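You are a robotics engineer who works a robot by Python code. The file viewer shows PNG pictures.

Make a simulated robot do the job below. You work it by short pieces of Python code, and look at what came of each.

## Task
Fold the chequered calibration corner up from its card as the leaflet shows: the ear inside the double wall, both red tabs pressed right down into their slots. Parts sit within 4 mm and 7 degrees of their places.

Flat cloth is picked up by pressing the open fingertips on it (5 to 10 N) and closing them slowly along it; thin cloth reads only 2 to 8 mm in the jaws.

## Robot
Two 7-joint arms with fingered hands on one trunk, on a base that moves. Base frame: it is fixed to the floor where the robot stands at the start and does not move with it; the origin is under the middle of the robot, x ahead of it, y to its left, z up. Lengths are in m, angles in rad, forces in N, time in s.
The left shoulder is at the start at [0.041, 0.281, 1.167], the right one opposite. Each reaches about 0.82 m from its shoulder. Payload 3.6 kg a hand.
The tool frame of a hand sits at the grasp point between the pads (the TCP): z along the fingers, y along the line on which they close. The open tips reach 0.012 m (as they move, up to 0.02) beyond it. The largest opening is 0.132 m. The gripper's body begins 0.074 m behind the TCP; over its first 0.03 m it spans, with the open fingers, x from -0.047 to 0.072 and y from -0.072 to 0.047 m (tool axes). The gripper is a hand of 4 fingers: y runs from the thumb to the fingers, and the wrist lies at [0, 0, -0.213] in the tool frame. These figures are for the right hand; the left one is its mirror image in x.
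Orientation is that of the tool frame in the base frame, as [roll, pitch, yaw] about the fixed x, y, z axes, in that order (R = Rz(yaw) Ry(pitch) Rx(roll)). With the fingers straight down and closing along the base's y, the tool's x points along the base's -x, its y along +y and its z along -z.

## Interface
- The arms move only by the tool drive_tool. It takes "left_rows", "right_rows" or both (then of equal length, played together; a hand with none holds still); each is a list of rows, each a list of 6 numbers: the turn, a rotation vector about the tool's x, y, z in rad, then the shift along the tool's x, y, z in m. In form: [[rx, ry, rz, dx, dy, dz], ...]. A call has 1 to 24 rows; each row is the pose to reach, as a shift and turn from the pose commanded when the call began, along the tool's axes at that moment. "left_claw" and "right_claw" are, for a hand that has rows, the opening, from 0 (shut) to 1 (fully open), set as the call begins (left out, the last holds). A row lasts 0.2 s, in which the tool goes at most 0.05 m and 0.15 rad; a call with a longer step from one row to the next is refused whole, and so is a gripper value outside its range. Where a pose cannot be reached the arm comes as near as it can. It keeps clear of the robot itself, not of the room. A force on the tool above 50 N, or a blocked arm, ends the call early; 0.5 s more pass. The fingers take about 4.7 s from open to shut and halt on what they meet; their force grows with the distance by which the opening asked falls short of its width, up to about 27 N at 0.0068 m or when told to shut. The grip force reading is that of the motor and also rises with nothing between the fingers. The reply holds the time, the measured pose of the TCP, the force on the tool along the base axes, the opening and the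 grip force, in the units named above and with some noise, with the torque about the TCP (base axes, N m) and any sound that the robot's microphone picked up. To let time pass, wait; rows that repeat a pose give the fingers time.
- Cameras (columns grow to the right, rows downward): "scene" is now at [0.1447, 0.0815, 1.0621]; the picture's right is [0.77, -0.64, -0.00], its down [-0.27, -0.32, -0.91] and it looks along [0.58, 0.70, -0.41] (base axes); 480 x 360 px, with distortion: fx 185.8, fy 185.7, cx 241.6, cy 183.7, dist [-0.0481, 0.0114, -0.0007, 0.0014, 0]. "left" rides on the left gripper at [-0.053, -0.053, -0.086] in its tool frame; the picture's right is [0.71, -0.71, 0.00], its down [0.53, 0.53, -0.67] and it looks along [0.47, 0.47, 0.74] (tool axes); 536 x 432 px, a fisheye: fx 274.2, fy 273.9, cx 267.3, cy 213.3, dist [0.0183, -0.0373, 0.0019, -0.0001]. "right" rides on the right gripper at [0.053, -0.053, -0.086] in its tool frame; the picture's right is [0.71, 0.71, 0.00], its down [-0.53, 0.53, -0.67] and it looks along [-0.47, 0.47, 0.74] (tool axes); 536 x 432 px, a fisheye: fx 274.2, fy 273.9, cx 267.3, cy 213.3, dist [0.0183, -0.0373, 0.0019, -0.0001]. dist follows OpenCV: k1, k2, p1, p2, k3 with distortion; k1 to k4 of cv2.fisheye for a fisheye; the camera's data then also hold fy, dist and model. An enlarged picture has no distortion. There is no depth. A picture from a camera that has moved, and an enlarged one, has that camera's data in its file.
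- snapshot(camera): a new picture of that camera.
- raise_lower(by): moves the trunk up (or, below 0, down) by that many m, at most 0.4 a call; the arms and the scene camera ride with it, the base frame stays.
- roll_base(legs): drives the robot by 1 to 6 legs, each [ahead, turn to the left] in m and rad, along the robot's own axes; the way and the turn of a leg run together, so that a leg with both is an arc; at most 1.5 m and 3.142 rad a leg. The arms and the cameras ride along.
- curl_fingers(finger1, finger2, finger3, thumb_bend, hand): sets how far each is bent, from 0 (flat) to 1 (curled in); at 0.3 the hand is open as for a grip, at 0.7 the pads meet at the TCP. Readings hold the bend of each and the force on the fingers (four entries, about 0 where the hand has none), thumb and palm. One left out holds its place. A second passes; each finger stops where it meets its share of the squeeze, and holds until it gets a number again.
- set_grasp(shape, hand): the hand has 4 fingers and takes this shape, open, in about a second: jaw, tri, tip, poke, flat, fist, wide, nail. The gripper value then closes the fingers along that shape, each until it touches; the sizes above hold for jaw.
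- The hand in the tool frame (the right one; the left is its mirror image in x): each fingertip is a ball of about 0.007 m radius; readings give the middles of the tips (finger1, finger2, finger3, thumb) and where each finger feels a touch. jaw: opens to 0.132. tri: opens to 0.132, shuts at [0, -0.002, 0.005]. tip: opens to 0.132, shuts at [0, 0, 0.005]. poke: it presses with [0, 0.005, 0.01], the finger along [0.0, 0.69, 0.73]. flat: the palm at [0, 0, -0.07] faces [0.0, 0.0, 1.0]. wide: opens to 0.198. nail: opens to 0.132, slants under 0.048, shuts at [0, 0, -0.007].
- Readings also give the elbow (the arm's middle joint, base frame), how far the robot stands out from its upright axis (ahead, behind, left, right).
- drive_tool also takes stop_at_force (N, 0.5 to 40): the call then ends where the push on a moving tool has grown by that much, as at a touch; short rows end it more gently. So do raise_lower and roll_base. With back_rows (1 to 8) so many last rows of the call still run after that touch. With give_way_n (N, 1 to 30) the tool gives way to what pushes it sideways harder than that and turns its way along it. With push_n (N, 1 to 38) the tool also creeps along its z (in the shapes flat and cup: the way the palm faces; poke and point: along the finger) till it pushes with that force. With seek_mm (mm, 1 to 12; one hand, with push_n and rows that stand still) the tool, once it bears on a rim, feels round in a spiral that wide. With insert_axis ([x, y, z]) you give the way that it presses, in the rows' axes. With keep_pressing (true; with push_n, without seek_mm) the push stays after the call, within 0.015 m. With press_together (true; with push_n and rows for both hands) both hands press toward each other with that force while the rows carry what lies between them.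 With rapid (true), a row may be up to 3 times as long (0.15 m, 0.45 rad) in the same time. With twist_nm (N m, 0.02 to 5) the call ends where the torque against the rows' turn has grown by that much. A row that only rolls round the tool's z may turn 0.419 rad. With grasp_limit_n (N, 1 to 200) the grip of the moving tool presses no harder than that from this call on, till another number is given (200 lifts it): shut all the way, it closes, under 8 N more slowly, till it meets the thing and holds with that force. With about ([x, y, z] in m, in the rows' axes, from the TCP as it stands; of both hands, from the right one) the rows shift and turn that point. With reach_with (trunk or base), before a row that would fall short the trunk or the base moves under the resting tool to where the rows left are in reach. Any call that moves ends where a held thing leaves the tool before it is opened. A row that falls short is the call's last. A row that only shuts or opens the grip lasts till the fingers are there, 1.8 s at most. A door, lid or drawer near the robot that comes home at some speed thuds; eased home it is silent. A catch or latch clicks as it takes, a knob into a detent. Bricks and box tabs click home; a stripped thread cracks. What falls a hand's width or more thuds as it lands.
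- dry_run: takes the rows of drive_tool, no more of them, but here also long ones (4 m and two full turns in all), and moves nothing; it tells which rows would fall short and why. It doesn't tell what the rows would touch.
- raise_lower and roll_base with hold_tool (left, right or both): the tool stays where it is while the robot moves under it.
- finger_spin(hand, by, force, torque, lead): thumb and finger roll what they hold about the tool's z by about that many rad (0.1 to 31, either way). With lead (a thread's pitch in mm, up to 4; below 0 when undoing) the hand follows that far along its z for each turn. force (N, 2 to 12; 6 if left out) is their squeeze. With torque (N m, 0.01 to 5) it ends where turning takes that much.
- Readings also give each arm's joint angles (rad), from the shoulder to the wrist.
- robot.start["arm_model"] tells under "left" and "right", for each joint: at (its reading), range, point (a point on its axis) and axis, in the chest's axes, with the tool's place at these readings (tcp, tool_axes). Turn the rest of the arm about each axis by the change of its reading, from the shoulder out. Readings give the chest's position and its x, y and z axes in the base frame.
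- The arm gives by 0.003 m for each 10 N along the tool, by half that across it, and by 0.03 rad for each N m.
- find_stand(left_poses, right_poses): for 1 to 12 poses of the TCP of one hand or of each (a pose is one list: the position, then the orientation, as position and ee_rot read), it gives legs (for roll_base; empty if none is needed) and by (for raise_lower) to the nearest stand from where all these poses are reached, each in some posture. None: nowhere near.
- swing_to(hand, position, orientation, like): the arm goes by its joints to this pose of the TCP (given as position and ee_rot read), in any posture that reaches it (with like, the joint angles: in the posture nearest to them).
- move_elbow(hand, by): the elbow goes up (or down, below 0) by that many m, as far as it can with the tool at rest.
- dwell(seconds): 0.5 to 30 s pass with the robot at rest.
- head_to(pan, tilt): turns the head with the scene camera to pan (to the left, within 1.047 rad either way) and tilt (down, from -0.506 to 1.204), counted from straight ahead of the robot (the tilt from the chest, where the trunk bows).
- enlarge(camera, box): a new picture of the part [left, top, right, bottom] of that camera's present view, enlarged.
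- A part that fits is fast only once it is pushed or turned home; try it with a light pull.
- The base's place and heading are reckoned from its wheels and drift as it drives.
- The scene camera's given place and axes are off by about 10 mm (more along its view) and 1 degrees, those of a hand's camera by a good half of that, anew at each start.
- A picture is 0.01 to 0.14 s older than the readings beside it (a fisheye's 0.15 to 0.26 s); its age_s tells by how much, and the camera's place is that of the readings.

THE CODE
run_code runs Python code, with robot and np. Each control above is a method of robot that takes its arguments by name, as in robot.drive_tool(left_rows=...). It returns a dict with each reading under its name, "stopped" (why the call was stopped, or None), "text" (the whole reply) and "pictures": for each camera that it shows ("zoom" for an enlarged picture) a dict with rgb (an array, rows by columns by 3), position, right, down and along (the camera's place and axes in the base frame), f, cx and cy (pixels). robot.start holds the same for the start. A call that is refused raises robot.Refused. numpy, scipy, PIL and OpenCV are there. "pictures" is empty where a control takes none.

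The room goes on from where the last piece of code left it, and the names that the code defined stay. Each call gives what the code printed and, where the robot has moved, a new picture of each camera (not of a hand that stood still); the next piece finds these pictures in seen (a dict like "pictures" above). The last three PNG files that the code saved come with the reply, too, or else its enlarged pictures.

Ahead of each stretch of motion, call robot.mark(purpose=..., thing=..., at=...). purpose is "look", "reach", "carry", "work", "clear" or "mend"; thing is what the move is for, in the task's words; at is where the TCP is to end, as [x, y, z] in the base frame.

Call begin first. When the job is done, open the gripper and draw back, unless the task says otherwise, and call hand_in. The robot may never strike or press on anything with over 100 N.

Request:
begin()

```text
The code runs in /workdir/runs/start0.
t: 0.0
left_position: [0.3945, 0.4367, 1.0552]
left_ee_rot: [-3.14, 0.0, -3.141]
left_force: [0.0, -0.4, -1.1]
left_moment: [-0.01, 0.05, 0.02]
left_width: 0.1318
left_finger_force: 0.1
left_shape: jaw
left_bend: [0.3, 0.3, 0.3, 0.3]
left_finger forces: [0.0, 0.0, 0.0, 0.0, 0.0, 0.0]
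left_fingertips: [[-0.073, -0.0004, 0.0051], [0.0, 0.0733, 0.0046], [0.0726, -0.0008, 0.0043], [-0.0001, -0.0733, 0.0045]]
left_joint angles: [0.86, 1.518, -0.499, 1.888, -1.424, 1.826, -0.96]
left_elbow: [0.1469, 0.5763, 1.1905]
right_position: [0.4167, 0.0408, 1.0415]
right_ee_rot: [3.138, 0.001, -3.14]
right_force: [0.8, 0.3, -0.5]
right_moment: [0.0, -0.01, 0.03]
right_width: 0.1322
right_finger_force: 0.1
right_shape: jaw
right_bend: [0.3, 0.3, 0.3, 0.3]
right_finger forces: [0.0, 0.0, 0.0, 0.0, 0.0, 0.0]
right_fingertips: [[0.0723, -0.0002, 0.0048], [0.0, 0.0718, 0.005], [-0.0728, 0.0006, 0.0048], [0.0007, -0.0735, 0.005]]
right_joint angles: [1.592, 0.251, -0.995, 1.419, 1.508, -1.84, -0.112]
right_elbow: [0.3551, -0.2353, 1.1829]
trunk travel left (down, up): [-0.437, 0.239]
robot x, y, heading: [0.0008, 0.0013, 0.001]
stands out: [0.497, 0.25, 0.639, 0.346]
chest position: [0.006, -0.0007, 1.1601]
chest axes: [[0.9997, 0.0, -0.0256], [0.0, 1.0, -0.0001], [0.0256, 0.0001, 0.9997]]
head pan, tilt: [0.876, 0.426]
at 0 s; pictures: scene, right, left
```

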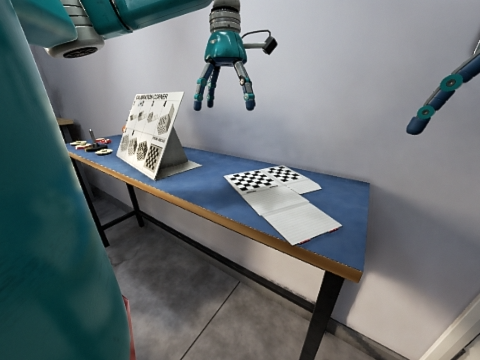

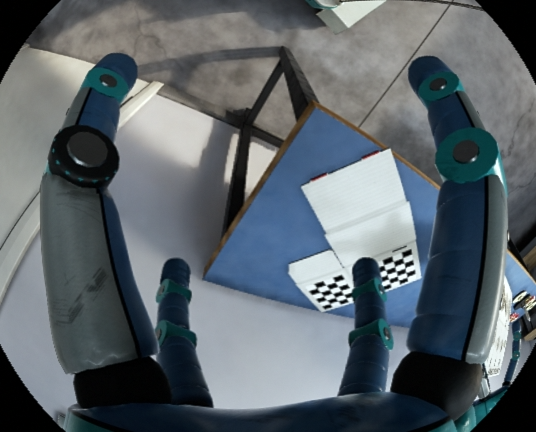

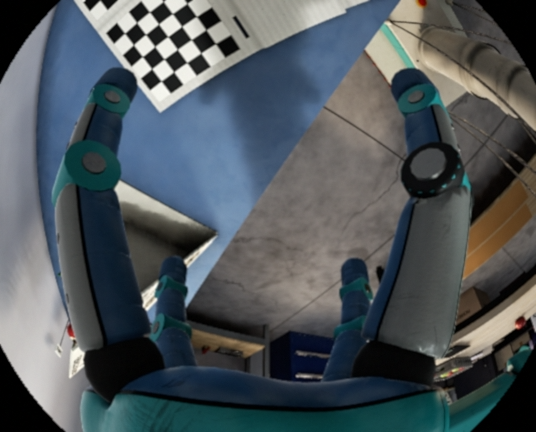

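```python
from PIL import Image
import cv2
print(robot.start.keys())
for k,v in robot.start['pictures'].items():
    print(k,{a:b for a,b in v.items() if a!='rgb'})
print(robot.start['arm_model'])
r=robot.enlarge(camera='scene',box=[105,85,205,185]); zL=r['pictures']['zoom']
Image.fromarray(zL['rgb']).save('leaf.png')
r=robot.enlarge(camera='scene',box=[215,150,355,255]); zC=r['pictures']['zoom']
Image.fromarray(zC['rgb']).save('card.png')
r=robot.enlarge(camera='right',box=[270,135,440,325]); zR=r['pictures']['zoom']
Image.fromarray(zR['rgb']).save('cardr.png')
print({a:b for a,b in zR.items() if a!='rgb'},zR['rgb'].shape)
```

```text
dict_keys(['stopped', 'text', 't', 'left_position', 'left_ee_rot', 'left_force', 'left_moment', 'left_width', 'left_finger_force', 'left_shape', 'left_bend', 'left_finger forces', 'left_fingertips', 'left_joint angles', 'left_elbow', 'right_position', 'right_ee_rot', 'right_force', 'right_moment', 'right_width', 'right_finger_force', 'right_shape', 'right_bend', 'right_finger forces', 'right_fingertips', 'right_joint angles', 'right_elbow', 'trunk travel left (down, up)', 'robot x, y, heading', 'stands out', 'chest position', 'chest axes', 'head pan, tilt', 'pictures', 'arm_model'])
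scene {'position': array([0.1447, 0.0815, 1.0621]), 'right': array([ 7.679e-01, -6.406e-01, -6.000e-04]), 'down': array([-0.2656, -0.3175, -0.9103]), 'along': array([ 0.5829,  0.6992, -0.4139]), 'f': 185.8, 'cx': 241.6, 'cy': 183.7, 'fy': 185.7, 'dist': array([-0.0481,  0.0114, -0.0007,  0.0014,  0.    ]), 'model': 'radial', 'age_s': 0.052}
right {'position': array([ 0.3633, -0.0124,  1.1281]), 'right': array([-0.7075,  0.7067,  0.0024]), 'down': array([0.5255, 0.5239, 0.6703]), 'along': array([ 0.4724,  0.4756, -0.742 ]), 'f': 274.2, 'cx': 267.3, 'cy': 213.3, 'fy': 273.9, 'dist': array([ 0.0183, -0.0373,  0.0019, -0.0001]), 'model': 'fisheye', 'age_s': 0.227}
left {'position': array([0.4475, 0.3836, 1.1399]), 'right': array([-7.074e-01, -7.068e-01,  7.000e-04]), 'down': array([-0.5251,  0.5262,  0.669 ]), 'along': array([-0.4731,  0.4729, -0.7434]), 'f': 274.2, 'cx': 267.3, 'cy': 213.3, 'fy': 273.9, 'dist': array([ 0.0183, -0.0373,  0.0019, -0.0001]), 'model': 'fisheye', 'age_s': 0.217}
{'left': {'at': [0.85957, 1.51913, -0.49969, 1.88827, -1.42367, 1.82509, -0.96028], 'range': [[-1.15192, 2.96706], [-0.40143, 2.56563], [-2.56563, 2.56563], [0.03491, 2.51327], [-2.86234, 2.86234], [-2.00713, 2.00713], [-3.00197, 3.00197]], 'point': [[0.019, 0.2145, 0.0015], [0.0342, 0.2805, 0.0082], [0.0586, 0.3706, 0.0141], [0.1422, 0.5732, 0.0368], [0.2302, 0.5464, 0.0663], [0.3842, 0.4377, 0.1196], [0.3857, 0.4377, 0.0646]], 'axis': [[0.0003, -0.9553, -0.2956], [0.6521, -0.2239, 0.7243], [-0.2609, -0.9633, -0.0629], [0.3123, -0.0225, -0.9497], [-0.7864, 0.5548, -0.2718], [0.573, 0.8194, 0.0147], [-0.0256, 0.0, 0.9997]], 'slides': [False, False, False, False, False, False, False], 'tcp': [0.3897, 0.4377, -0.0933], 'tool_axes': [[-0.9997, -0.0001, -0.0256], [-0.0001, 1.0, 0.0], [0.0256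, 0.0, -0.9997]]}, 'right': {'at': [1.59122, 0.25185, -0.99466, 1.41878, 1.50762, -1.8401, -0.111], 'range': [[-1.15192, 2.96706], [-0.40143, 2.56563], [-2.56563, 2.56563], [0.03491, 2.51327], [-2.86234, 2.86234], [-2.00713, 2.00713], [-3.00197, 3.00197]], 'point': [[0.019, -0.2147, 0.0015], [0.0391, -0.2766, 0.0211], [0.1325, -0.2718, 0.0217], [0.3491, -0.2324, 0.0309], [0.3874, -0.1469, 0.0548], [0.407, 0.0407, 0.1076], [0.4084, 0.0407, 0.0526]], 'axis': [[-0.0003, -0.9554, 0.2955], [0.0212, -0.2954, -0.9551], [0.9986, 0.0519, 0.0061], [0.0083, -0.272, 0.9623], [0.1003, 0.9577, 0.2698], [0.9935, -0.1112, 0.0256], [0.0259, 0.0011, -0.9997]], 'slides': [False, False, False, False, False, False, False], 'tcp': [0.4125, 0.0409, -0.1052], 'tool_axes': [[-0.9997, 0.0004, -0.0259], [0.0004, 1.0, 0.0011], [0.0259, 0.0011, -0.9997]]}}
{'position': array([ 0.3633, -0.0124,  1.1281]), 'right': array([-0.7075,  0.7067,  0.0024]), 'down': array([0.5255, 0.5239, 0.6703]), 'along': array([ 0.4724,  0.4756, -0.742 ]), 'f': 630.9, 'cx': 17.5, 'cy': 215.5, 'age_s': 0.227} (536, 536, 3)
at 0 s; pictures: leaf.png, card.png, cardr.png
```

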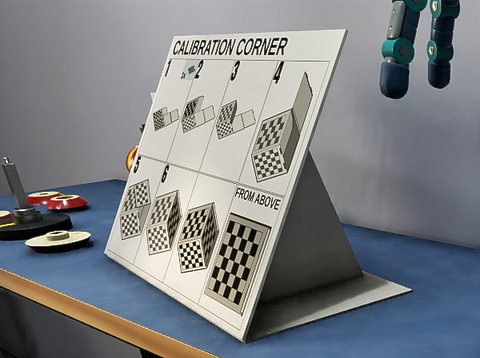

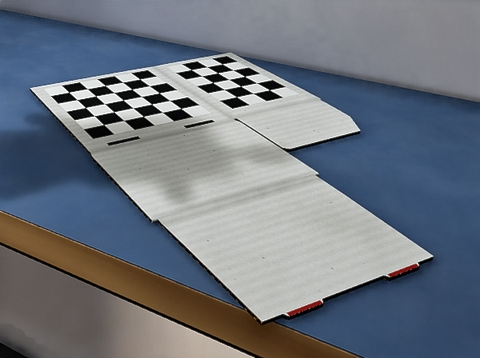

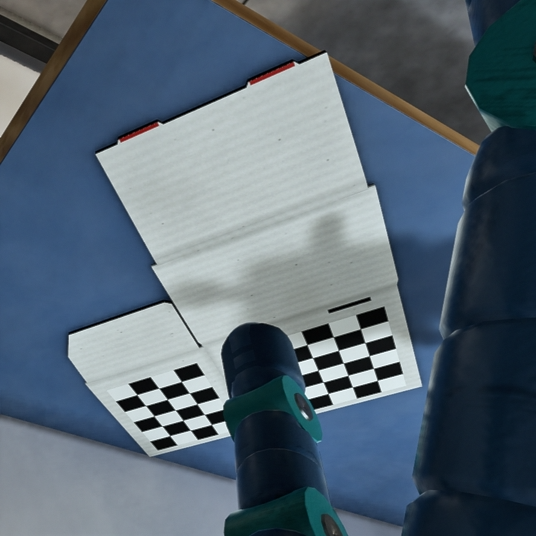

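```python
def zoom(cam,box,name=None,scale=1):
    r=robot.enlarge(camera=cam,box=box); z=r['pictures']['zoom']
    if name:
        im=Image.fromarray(z['rgb']); im=im.resize((int(im.width*scale),int(im.height*scale)),Image.LANCZOS); im.save(name)
    return z
def ray(p,u,v):
    if p.get('model')=='fisheye':
        K=np.array([[p['f'],0,p['cx']],[0,p['fy'],p['cy']],[0,0,1]])
        x,y=cv2.fisheye.undistortPoints(np.array([[[u,v]]],float),K,np.array(p['dist'],float))[0,0]
    elif p.get('model')=='radial':
        K=np.array([[p['f'],0,p['cx']],[0,p['fy'],p['cy']],[0,0,1]])
        x,y=cv2.undistortPoints(np.array([[[u,v]]],float),K,np.array(p['dist'],float))[0,0]
    else:
        x=(u-p['cx'])/p['f']; y=(v-p['cy'])/p.get('fy',p['f'])
    d=x*np.array(p['right'])+y*np.array(p['down'])+np.array(p['along'])
    return np.array(p['position']),d/np.linalg.norm(d)
def proj(p,X):
    X=np.atleast_2d(np.array(X,float))-np.array(p['position'])
    c=np.stack([X@p['right'],X@p['down'],X@p['along']],1)
    if p.get('model')=='fisheye':
        r=np.hypot(c[:,0],c[:,1]); th=np.arctan2(r,c[:,2]); k=p['dist']
        td=th*(1+k[0]*th**2+k[1]*th**4+k[2]*th**6+k[3]*th**8)
        x=c[:,0]/np.maximum(r,1e-9)*td; y=c[:,1]/np.maximum(r,1e-9)*td
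    else:
        x=c[:,0]/c[:,2]; y=c[:,1]/c[:,2]
        if p.get('model')=='radial':
            k=p['dist']; r2=x*x+y*y; g=1+k[0]*r2+k[1]*r2**2+k[4]*r2**3
            x,y=x*g+2*k[2]*x*y+k[3]*(r2+2*x*x), y*g+k[2]*(r2+2*y*y)+2*k[3]*x*y
    return np.stack([x*p['f']+p['cx'],y*p.get('fy',p['f'])+p['cy']],1)
def onz(p,u,v,z):
    o,d=ray(p,u,v); return o+d*(z-o[2])/d[2]
def tri(rays):
    A=np.zeros((3,3));b=np.zeros(3)
    for o,d in rays:
        M=np.eye(3)-np.outer(d,d);A+=M;b+=M@o
    X=np.linalg.solve(A,b)
    return X,[float(np.linalg.norm(np.cross(X-o,d))) for o,d in rays]
z1=zoom('scene',[125,92,185,137],'l1.png',2)
z2=zoom('scene',[112,128,180,180],'l2.png',2)
src=np.float32([[170,36],[346,29],[243,341],[105,252]])
dst=np.float32([[0,0],[1200,0],[1200,850],[0,850]])
H=cv2.getPerspectiveTransform(src,dst)
Image.fromarray(cv2.warpPerspective(zL['rgb'],H,(1200,850),flags=cv2.INTER_CUBIC)).save('l3.png')
```

```text
at 0 s; pictures: l1.png, l2.png, l3.png
```

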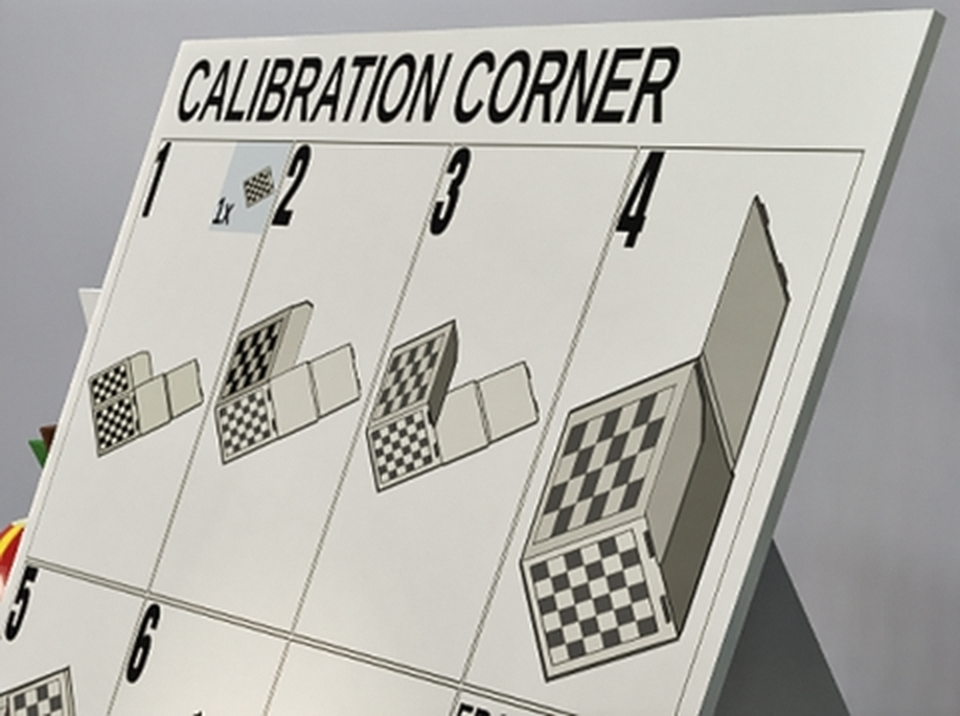

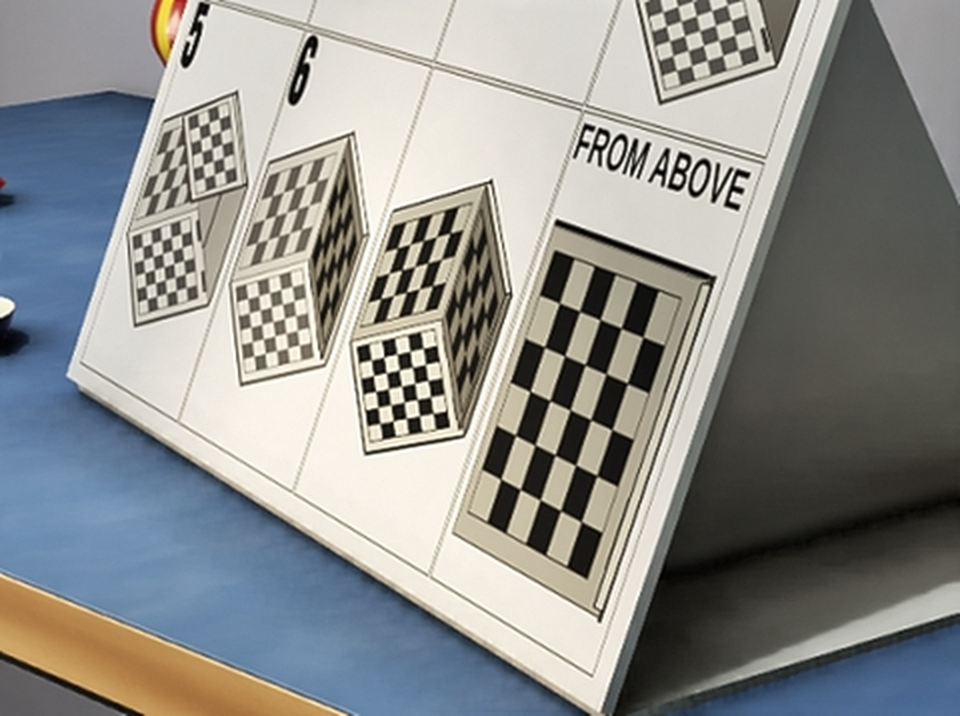

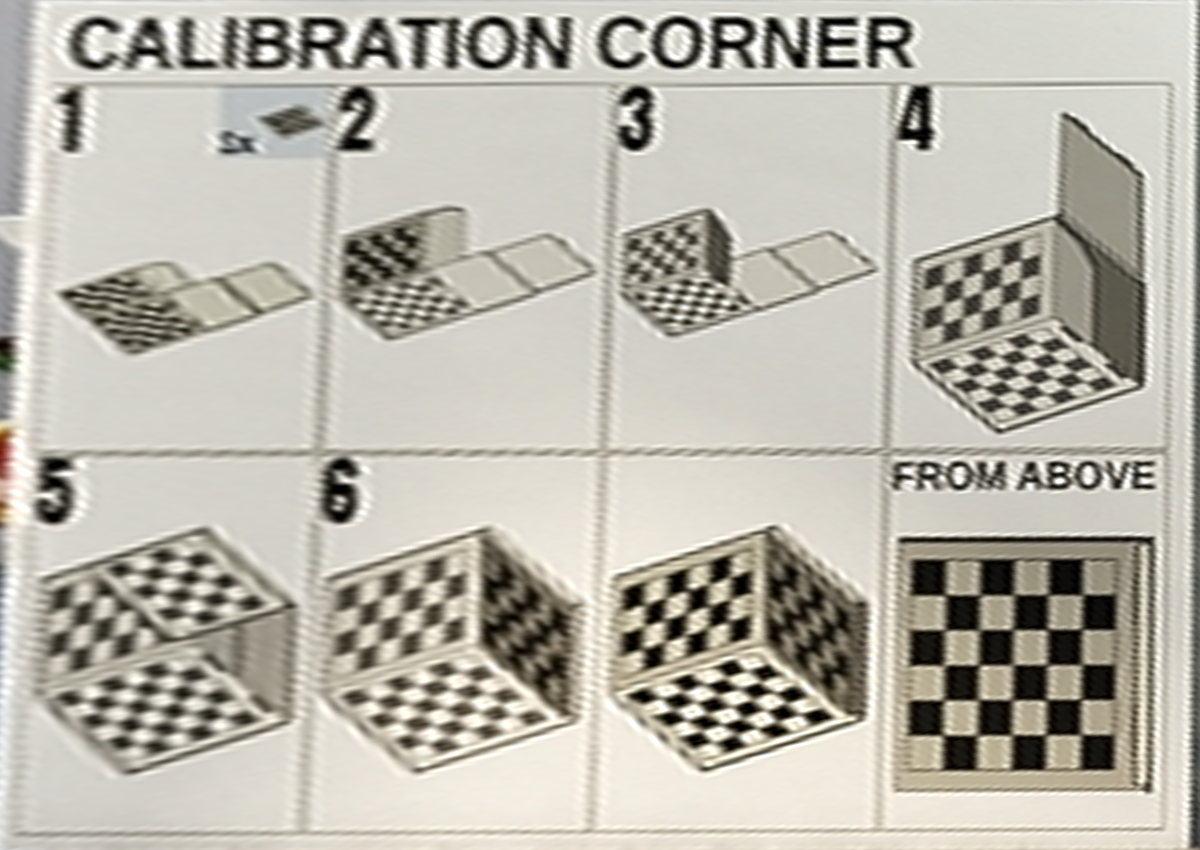

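```python
pts={'base_free':((30,88),(421,386)),'back_top_free':((230,52),(149,456)),'in_near':((261,320),(326,52)),'in_far':((434,256),(96,154)),
'out_near':((153,220),(375,185)),'out_far':((319,173),(152,266))}
for k,(a,b) in pts.items():
    X,e=tri([ray(zC,*a),ray(zR,*b)]);print(k,X.round(4),np.round(e,4))
L0=robot.start['pictures']['left']
print(tri([ray(zC,30,88),ray(zR,421,386),ray(L0,161,112)]))
print(tri([ray(zR,421,386),ray(L0,161,112)]))
zl=zoom('left',[60,0,280,130],'a.png',2)
zs1=zoom('scene',[220,155,300,215],'b.png',2)
zs2=zoom('scene',[260,165,340,225],'c.png',2)
```

```text
base_free [0.4457 0.5317 0.8438] [0.0003 0.0003]
back_top_free [0.6774 0.4811 0.8396] [0.0027 0.0027]
in_near [0.3607 0.2075 0.8403] [0.0034 0.0034]
in_far [0.4853 0.1773 0.8358] [0.0035 0.0035]
out_near [0.3805 0.304  0.8425] [0.0014 0.0014]
out_far [0.5179 0.2731 0.8378] [0.0025 0.0025]
(array([0.45578415, 0.55104024, 0.83450494]), [0.0023722637415443293, 0.007232327218835902, 0.005142932370702353])
(array([0.45528854, 0.55559346, 0.83009012]), [0.005909547296946441, 0.005909547296946523])
at 0 s; pictures: a.png, b.png, c.png
```

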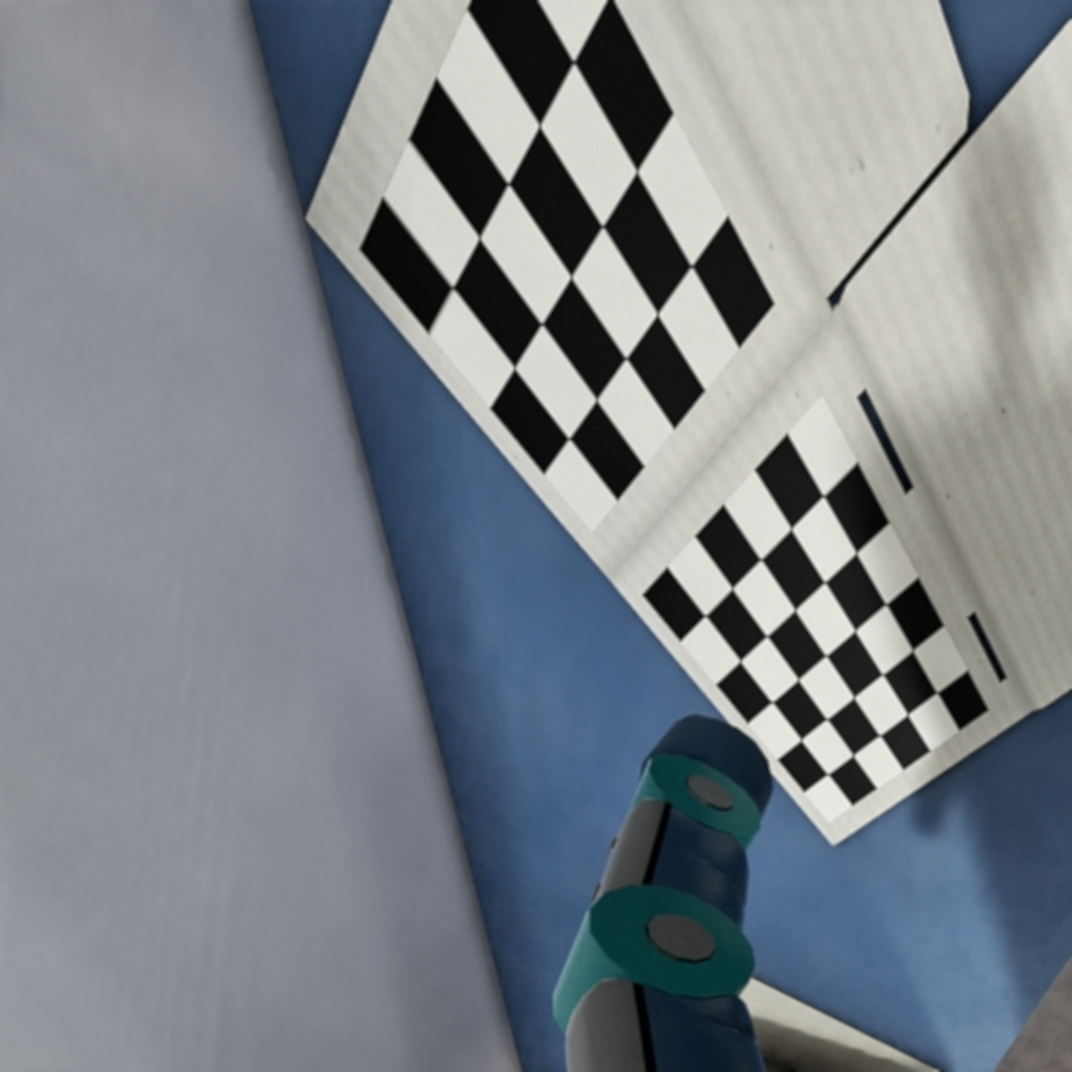

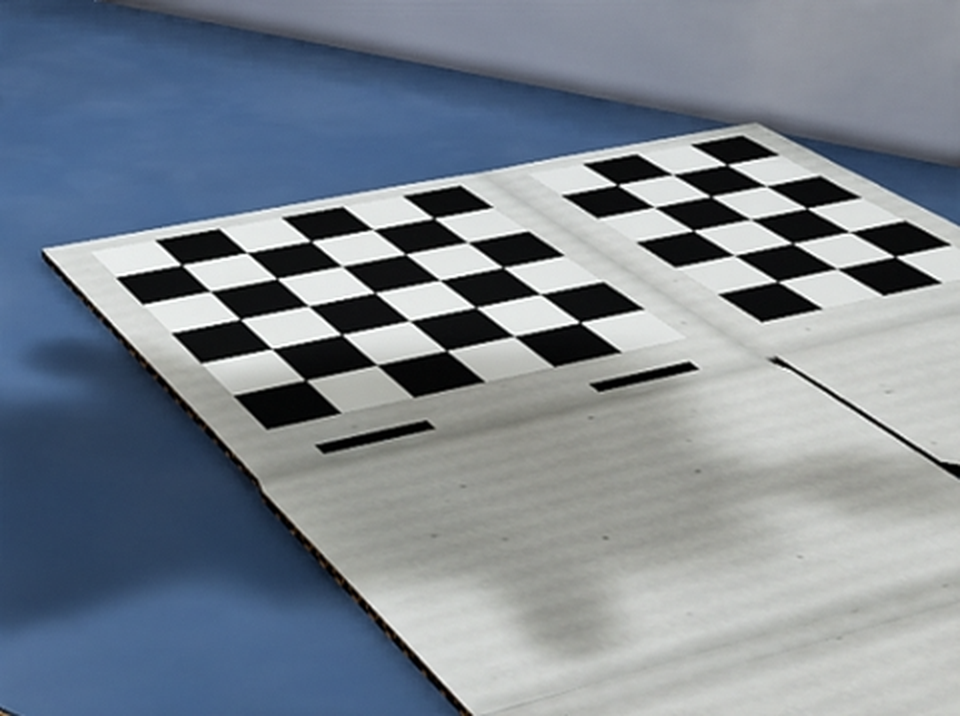

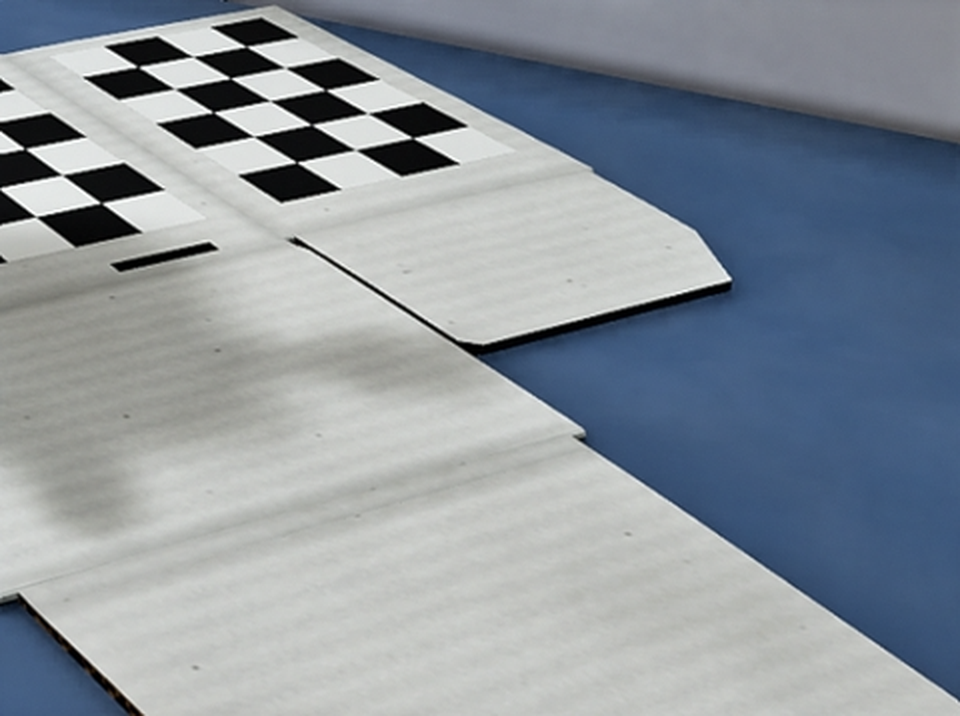

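```python
zs3=zoom('scene',[280,200,350,252],'a.png',2)
zr1=zoom('right',[280,225,370,315],'b.png',2)
zr2=zoom('right',[295,135,415,245],'c.png',2)
```

```text
at 0 s; pictures: a.png, b.png, c.png
```

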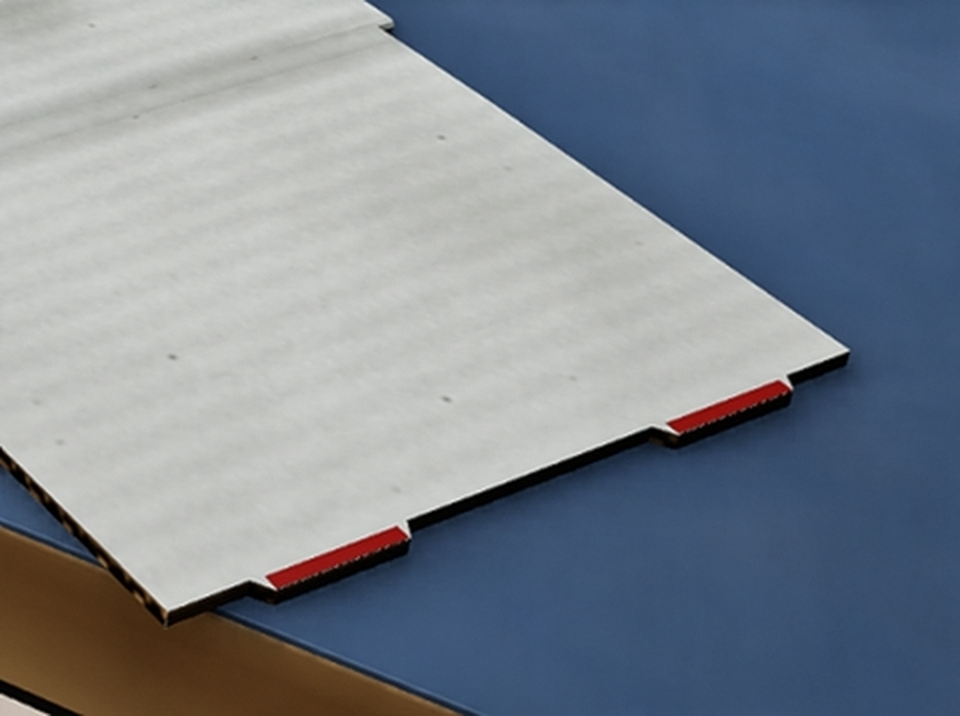

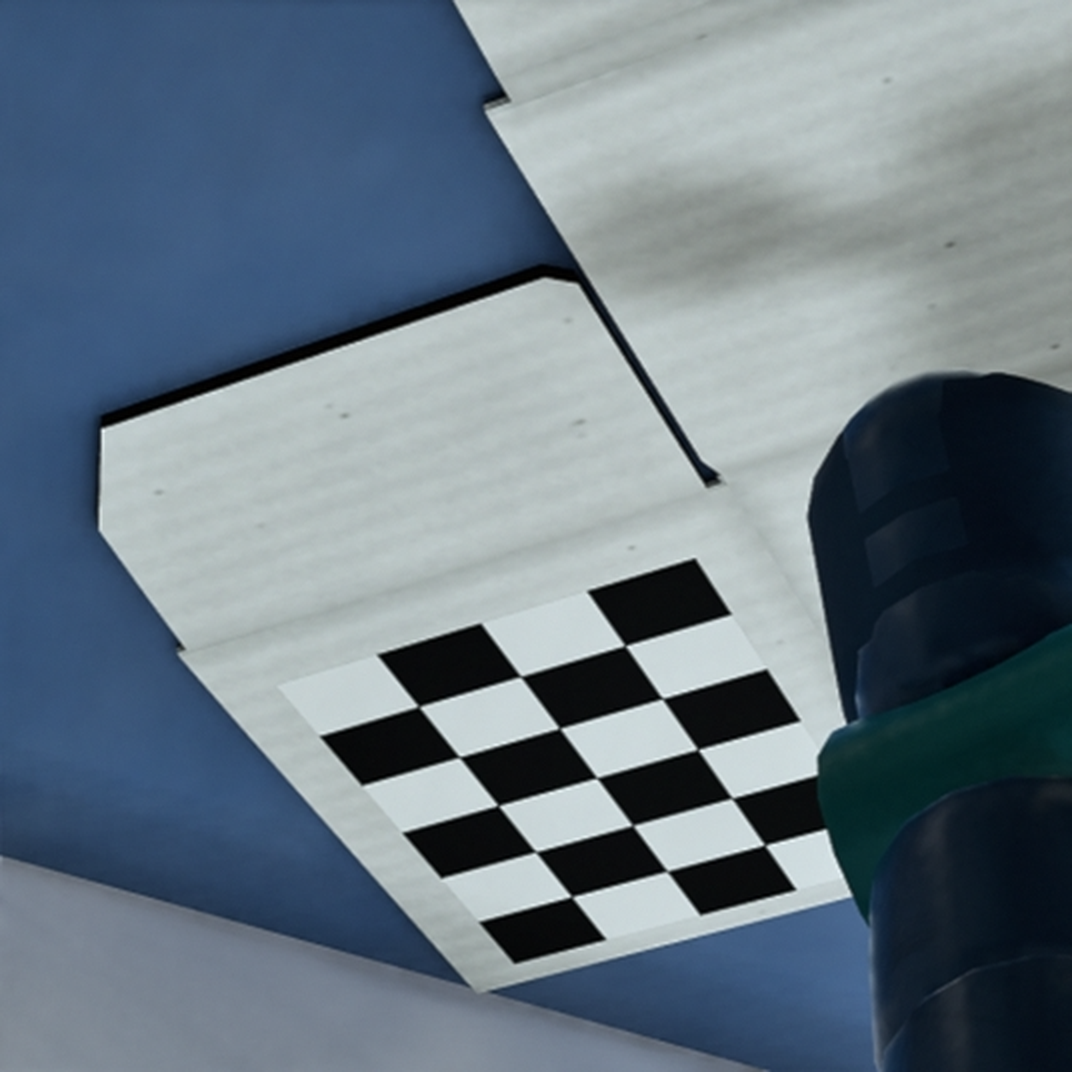

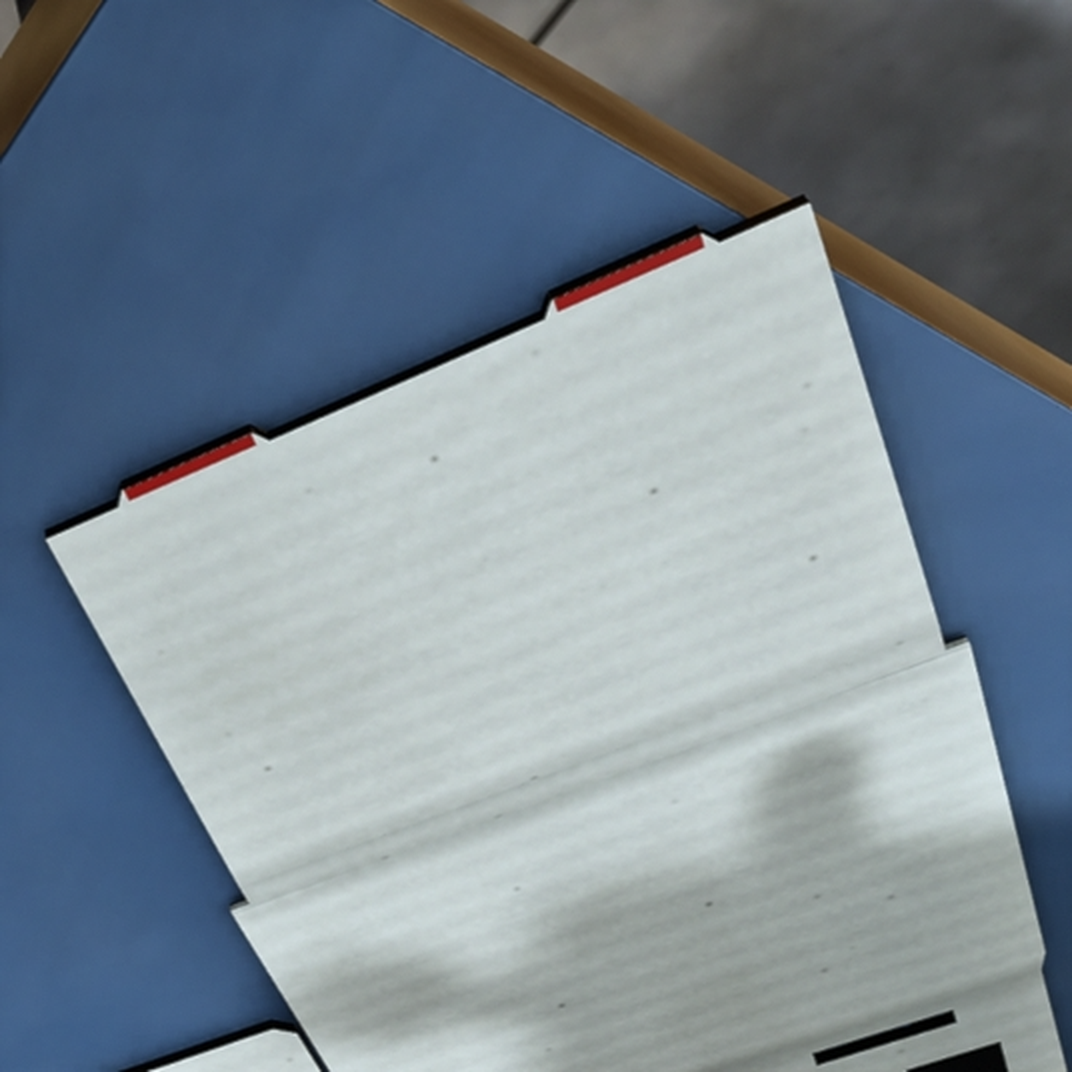

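```python
from scipy.optimize import least_squares
from scipy.spatial.transform import Rotation as Rot
def h2(u,v): return ((u+.5)/2-.5,(v+.5)/2-.5)
obs={
'A':[('l',zl,h2(306,218)),('s',zs1,h2(755,123)),('r',zr1,h2(479,993))],
'B':[('l',zl,h2(833,846)),('s',zs1,h2(42,249)),('r',zR,(421,386))],
'D':[('l',zl,h2(774,304)),('s',zs1,h2(760,322)),('r',zr1,h2(696,558))],
'E':[('l',zl,h2(360,248)),('s',zs1,h2(745,136)),('r',zr1,h2(514,963))],
'F1':[('s',zs2,h2(731,281)),('r',zr1,h2(101,428))],
'F2':[('s',zs2,h2(696,231)),('r',zr1,h2(99,530))],
'F3':[('s',zs2,h2(484,345)),('r',zr1,h2(543,277)),('l',zl,h2(969,96))],
'G':[('s',zs2,h2(586,432)),('r',zr1,h2(484,108))],
'H':[('s',zs3,h2(850,350)),('r',zr2,h2(47,540))],
'I':[('s',zs3,h2(169,611)),('r',zr2,h2(808,203))],
'J':[('l',zl,h2(988,710)),('s',zs1,h2(268,428)),('r',zr2,h2(1000,1042))],
'K':[('l',zl,h2(644,594)),('s',zs1,h2(461,186))],
}
def corr(p,c):
    q=dict(p); R=np.stack([p['right'],p['down'],p['along']],1)
    q['position']=np.array(p['position'])+R@c[:3]
    R2=R@Rot.from_rotvec(c[3:]).as_matrix()
    q['right'],q['down'],q['along']=R2.T
    return q
names=list(obs)
x0=np.r_[np.zeros(18),0.838,np.concatenate([onz(obs[n][0][1],*obs[n][0][2],0.838)[:2] for n in names])]
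ci={'s':0,'l':1,'r':2}
sig=np.array([[.006,.006,.01,.012,.012,.012],[.0035,.0035,.005,.007,.007,.007],[.0035,.0035,.005,.007,.007,.007]])
def res(x):
    C=x[:18].reshape(3,6);h=x[18];P=x[19:].reshape(-1,2);r=[(C/sig).ravel()]
    for n,p in zip(names,P):
        for c,im,uv in obs[n]:
            r.append((proj(corr(im,C[ci[c]]),[p[0],p[1],h])[0]-uv)/0.7)
    return np.concatenate(r)
s=least_squares(res,x0);x=s.x
CC=x[:18].reshape(3,6);hz=x[18];print(CC.round(4),hz,np.sqrt(np.linalg.inv(s.jac.T@s.jac)[18,18]),np.abs(s.fun[18:]).max())
for n,p in zip(names,x[19:].reshape(-1,2)):print(n,p.round(4))
def ortho(p,z,xr,yr,res=0.0005):
    xs=np.arange(xr[1],xr[0],-res);ys=np.arange(yr[1],yr[0],-res)
    X,Y=np.meshgrid(xs,ys,indexing='ij')
    uv=proj(p,np.stack([X.ravel(),Y.ravel(),np.full(X.size,z)],1)).astype(np.float32)
    return cv2.remap(p['rgb'],uv[:,0].reshape(X.shape),uv[:,1].reshape(X.shape),cv2.INTER_LINEAR)
S0=robot.start['pictures']['scene'];R0=robot.start['pictures']['right']
zw=zoom('scene',[100,80,380,290])
o=ortho(corr(zw,CC[0]),hz-.003,(0.1,0.9),(-0.1,1.1),0.001)
for xx in np.arange(0.1,0.91,.1):cv2.line(o,(0,int((0.9-xx)*1000)),(1200,int((0.9-xx)*1000)),(255,255,0),1);cv2.putText(o,'%.1f'%xx,(0,int((0.9-xx)*1000)),0,.5,(255,0,0))
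for yy in np.arange(-.1,1.11,.1):cv2.line(o,(int((1.1-yy)*1000),0),(int((1.1-yy)*1000),800),(255,255,0),1);cv2.putText(o,'%.1f'%yy,(int((1.1-yy)*1000),15),0,.5,(255,0,0))
Image.fromarray(o).save('a.png')
```

```text
[[-0.0052 -0.0025 -0.0117 -0.0179  0.0038  0.0045]
 [ 0.0023  0.0015  0.001   0.0003  0.0019 -0.0017]
 [-0.0032  0.0012  0.0077  0.0009 -0.0045  0.0028]] 0.8243788715497046 0.0043534995089999804 1.365612237909123
A [0.6946 0.4932]
B [0.4585 0.5585]
D [0.5729 0.3951]
E [0.6814 0.4877]
F1 [0.6209 0.2943]
F2 [0.6403 0.3149]
F3 [0.5463 0.3149]
G [0.5294 0.2776]
H [0.4944 0.1779]
I [0.3679 0.2128]
J [0.4356 0.4335]
K [0.5818 0.5151]
at 0 s; pictures: a.png
```

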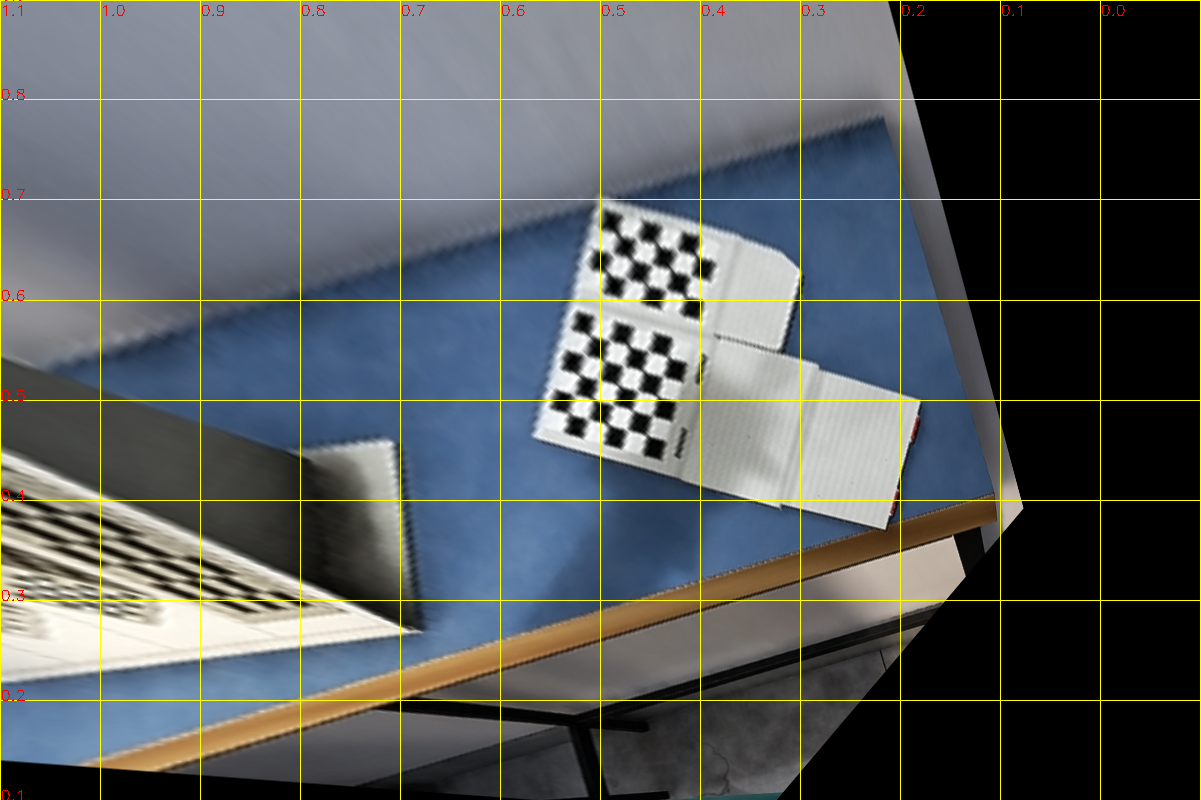

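```python
P=dict(zip(names,x[19:].reshape(-1,2)))
ex=P['A']-P['B'];ex/=np.linalg.norm(ex);yaw0=np.arctan2(ex[1],ex[0]);print(np.degrees(yaw0))
O0=onz(corr(zr1,CC[2]),*h2(712,486),hz);print(O0)
def Rz(a): return Rot.from_euler('z',a).as_matrix()
def orthoC(p,O,yaw,xr,yr,res=0.0003,dz=0,grid=0.02):
    xs=np.arange(xr[1],xr[0],-res);ys=np.arange(yr[1],yr[0],-res)
    X,Y=np.meshgrid(xs,ys,indexing='ij')
    W=np.stack([X.ravel(),Y.ravel(),np.full(X.size,dz)],1)@Rz(yaw).T+O
    uv=proj(p,W).astype(np.float32)
    o=cv2.remap(p['rgb'],uv[:,0].reshape(X.shape),uv[:,1].reshape(X.shape),cv2.INTER_CUBIC)
    return o
def grid(o,xr,yr,res,g=0.02):
    o=o.copy();o2=o.copy()
    for xx in np.arange(np.ceil(xr[0]/g)*g,xr[1],g):
        k=int(round((xr[1]-xx)/res));cv2.line(o2,(0,k),(o.shape[1],k),(255,0,0),1);cv2.putText(o,'%d'%round(xx*1000),(0,k),0,.45,(255,255,0));cv2.putText(o2,'%d'%round(xx*1000),(0,k),0,.45,(255,255,0))
    for yy in np.arange(np.ceil(yr[0]/g)*g,yr[1],g):
        k=int(round((yr[1]-yy)/res));cv2.line(o2,(k,0),(k,o.shape[0]),(255,0,0),1);cv2.putText(o,'%d'%round(yy*1000),(k,15),0,.45,(255,255,0));cv2.putText(o2,'%d'%round(yy*1000),(k,15),0,.45,(255,255,0))
    return (0.65*o+0.35*o2).astype(np.uint8)
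xr=(-.16,.12);yr=(-.23,.16)
a=orthoC(corr(zr2,CC[2]),O0,yaw0,xr,yr);b=orthoC(corr(zr1,CC[2]),O0,yaw0,xr,yr);c=orthoC(corr(zl,CC[1]),O0,yaw0,xr,yr)
m=np.where(a.sum(2,keepdims=True)>0,a,b)
Image.fromarray(grid(m,xr,yr,.0003)).save('a.png');Image.fromarray(grid(c,xr,yr,.0003)).save('b.png')
zq=zoom('right',[130,20,350,300],'c.png',2)
```

```text
-15.451480940731038
[0.55891174 0.37963071 0.82437887]
at 0 s; pictures: a.png, b.png, c.png
```

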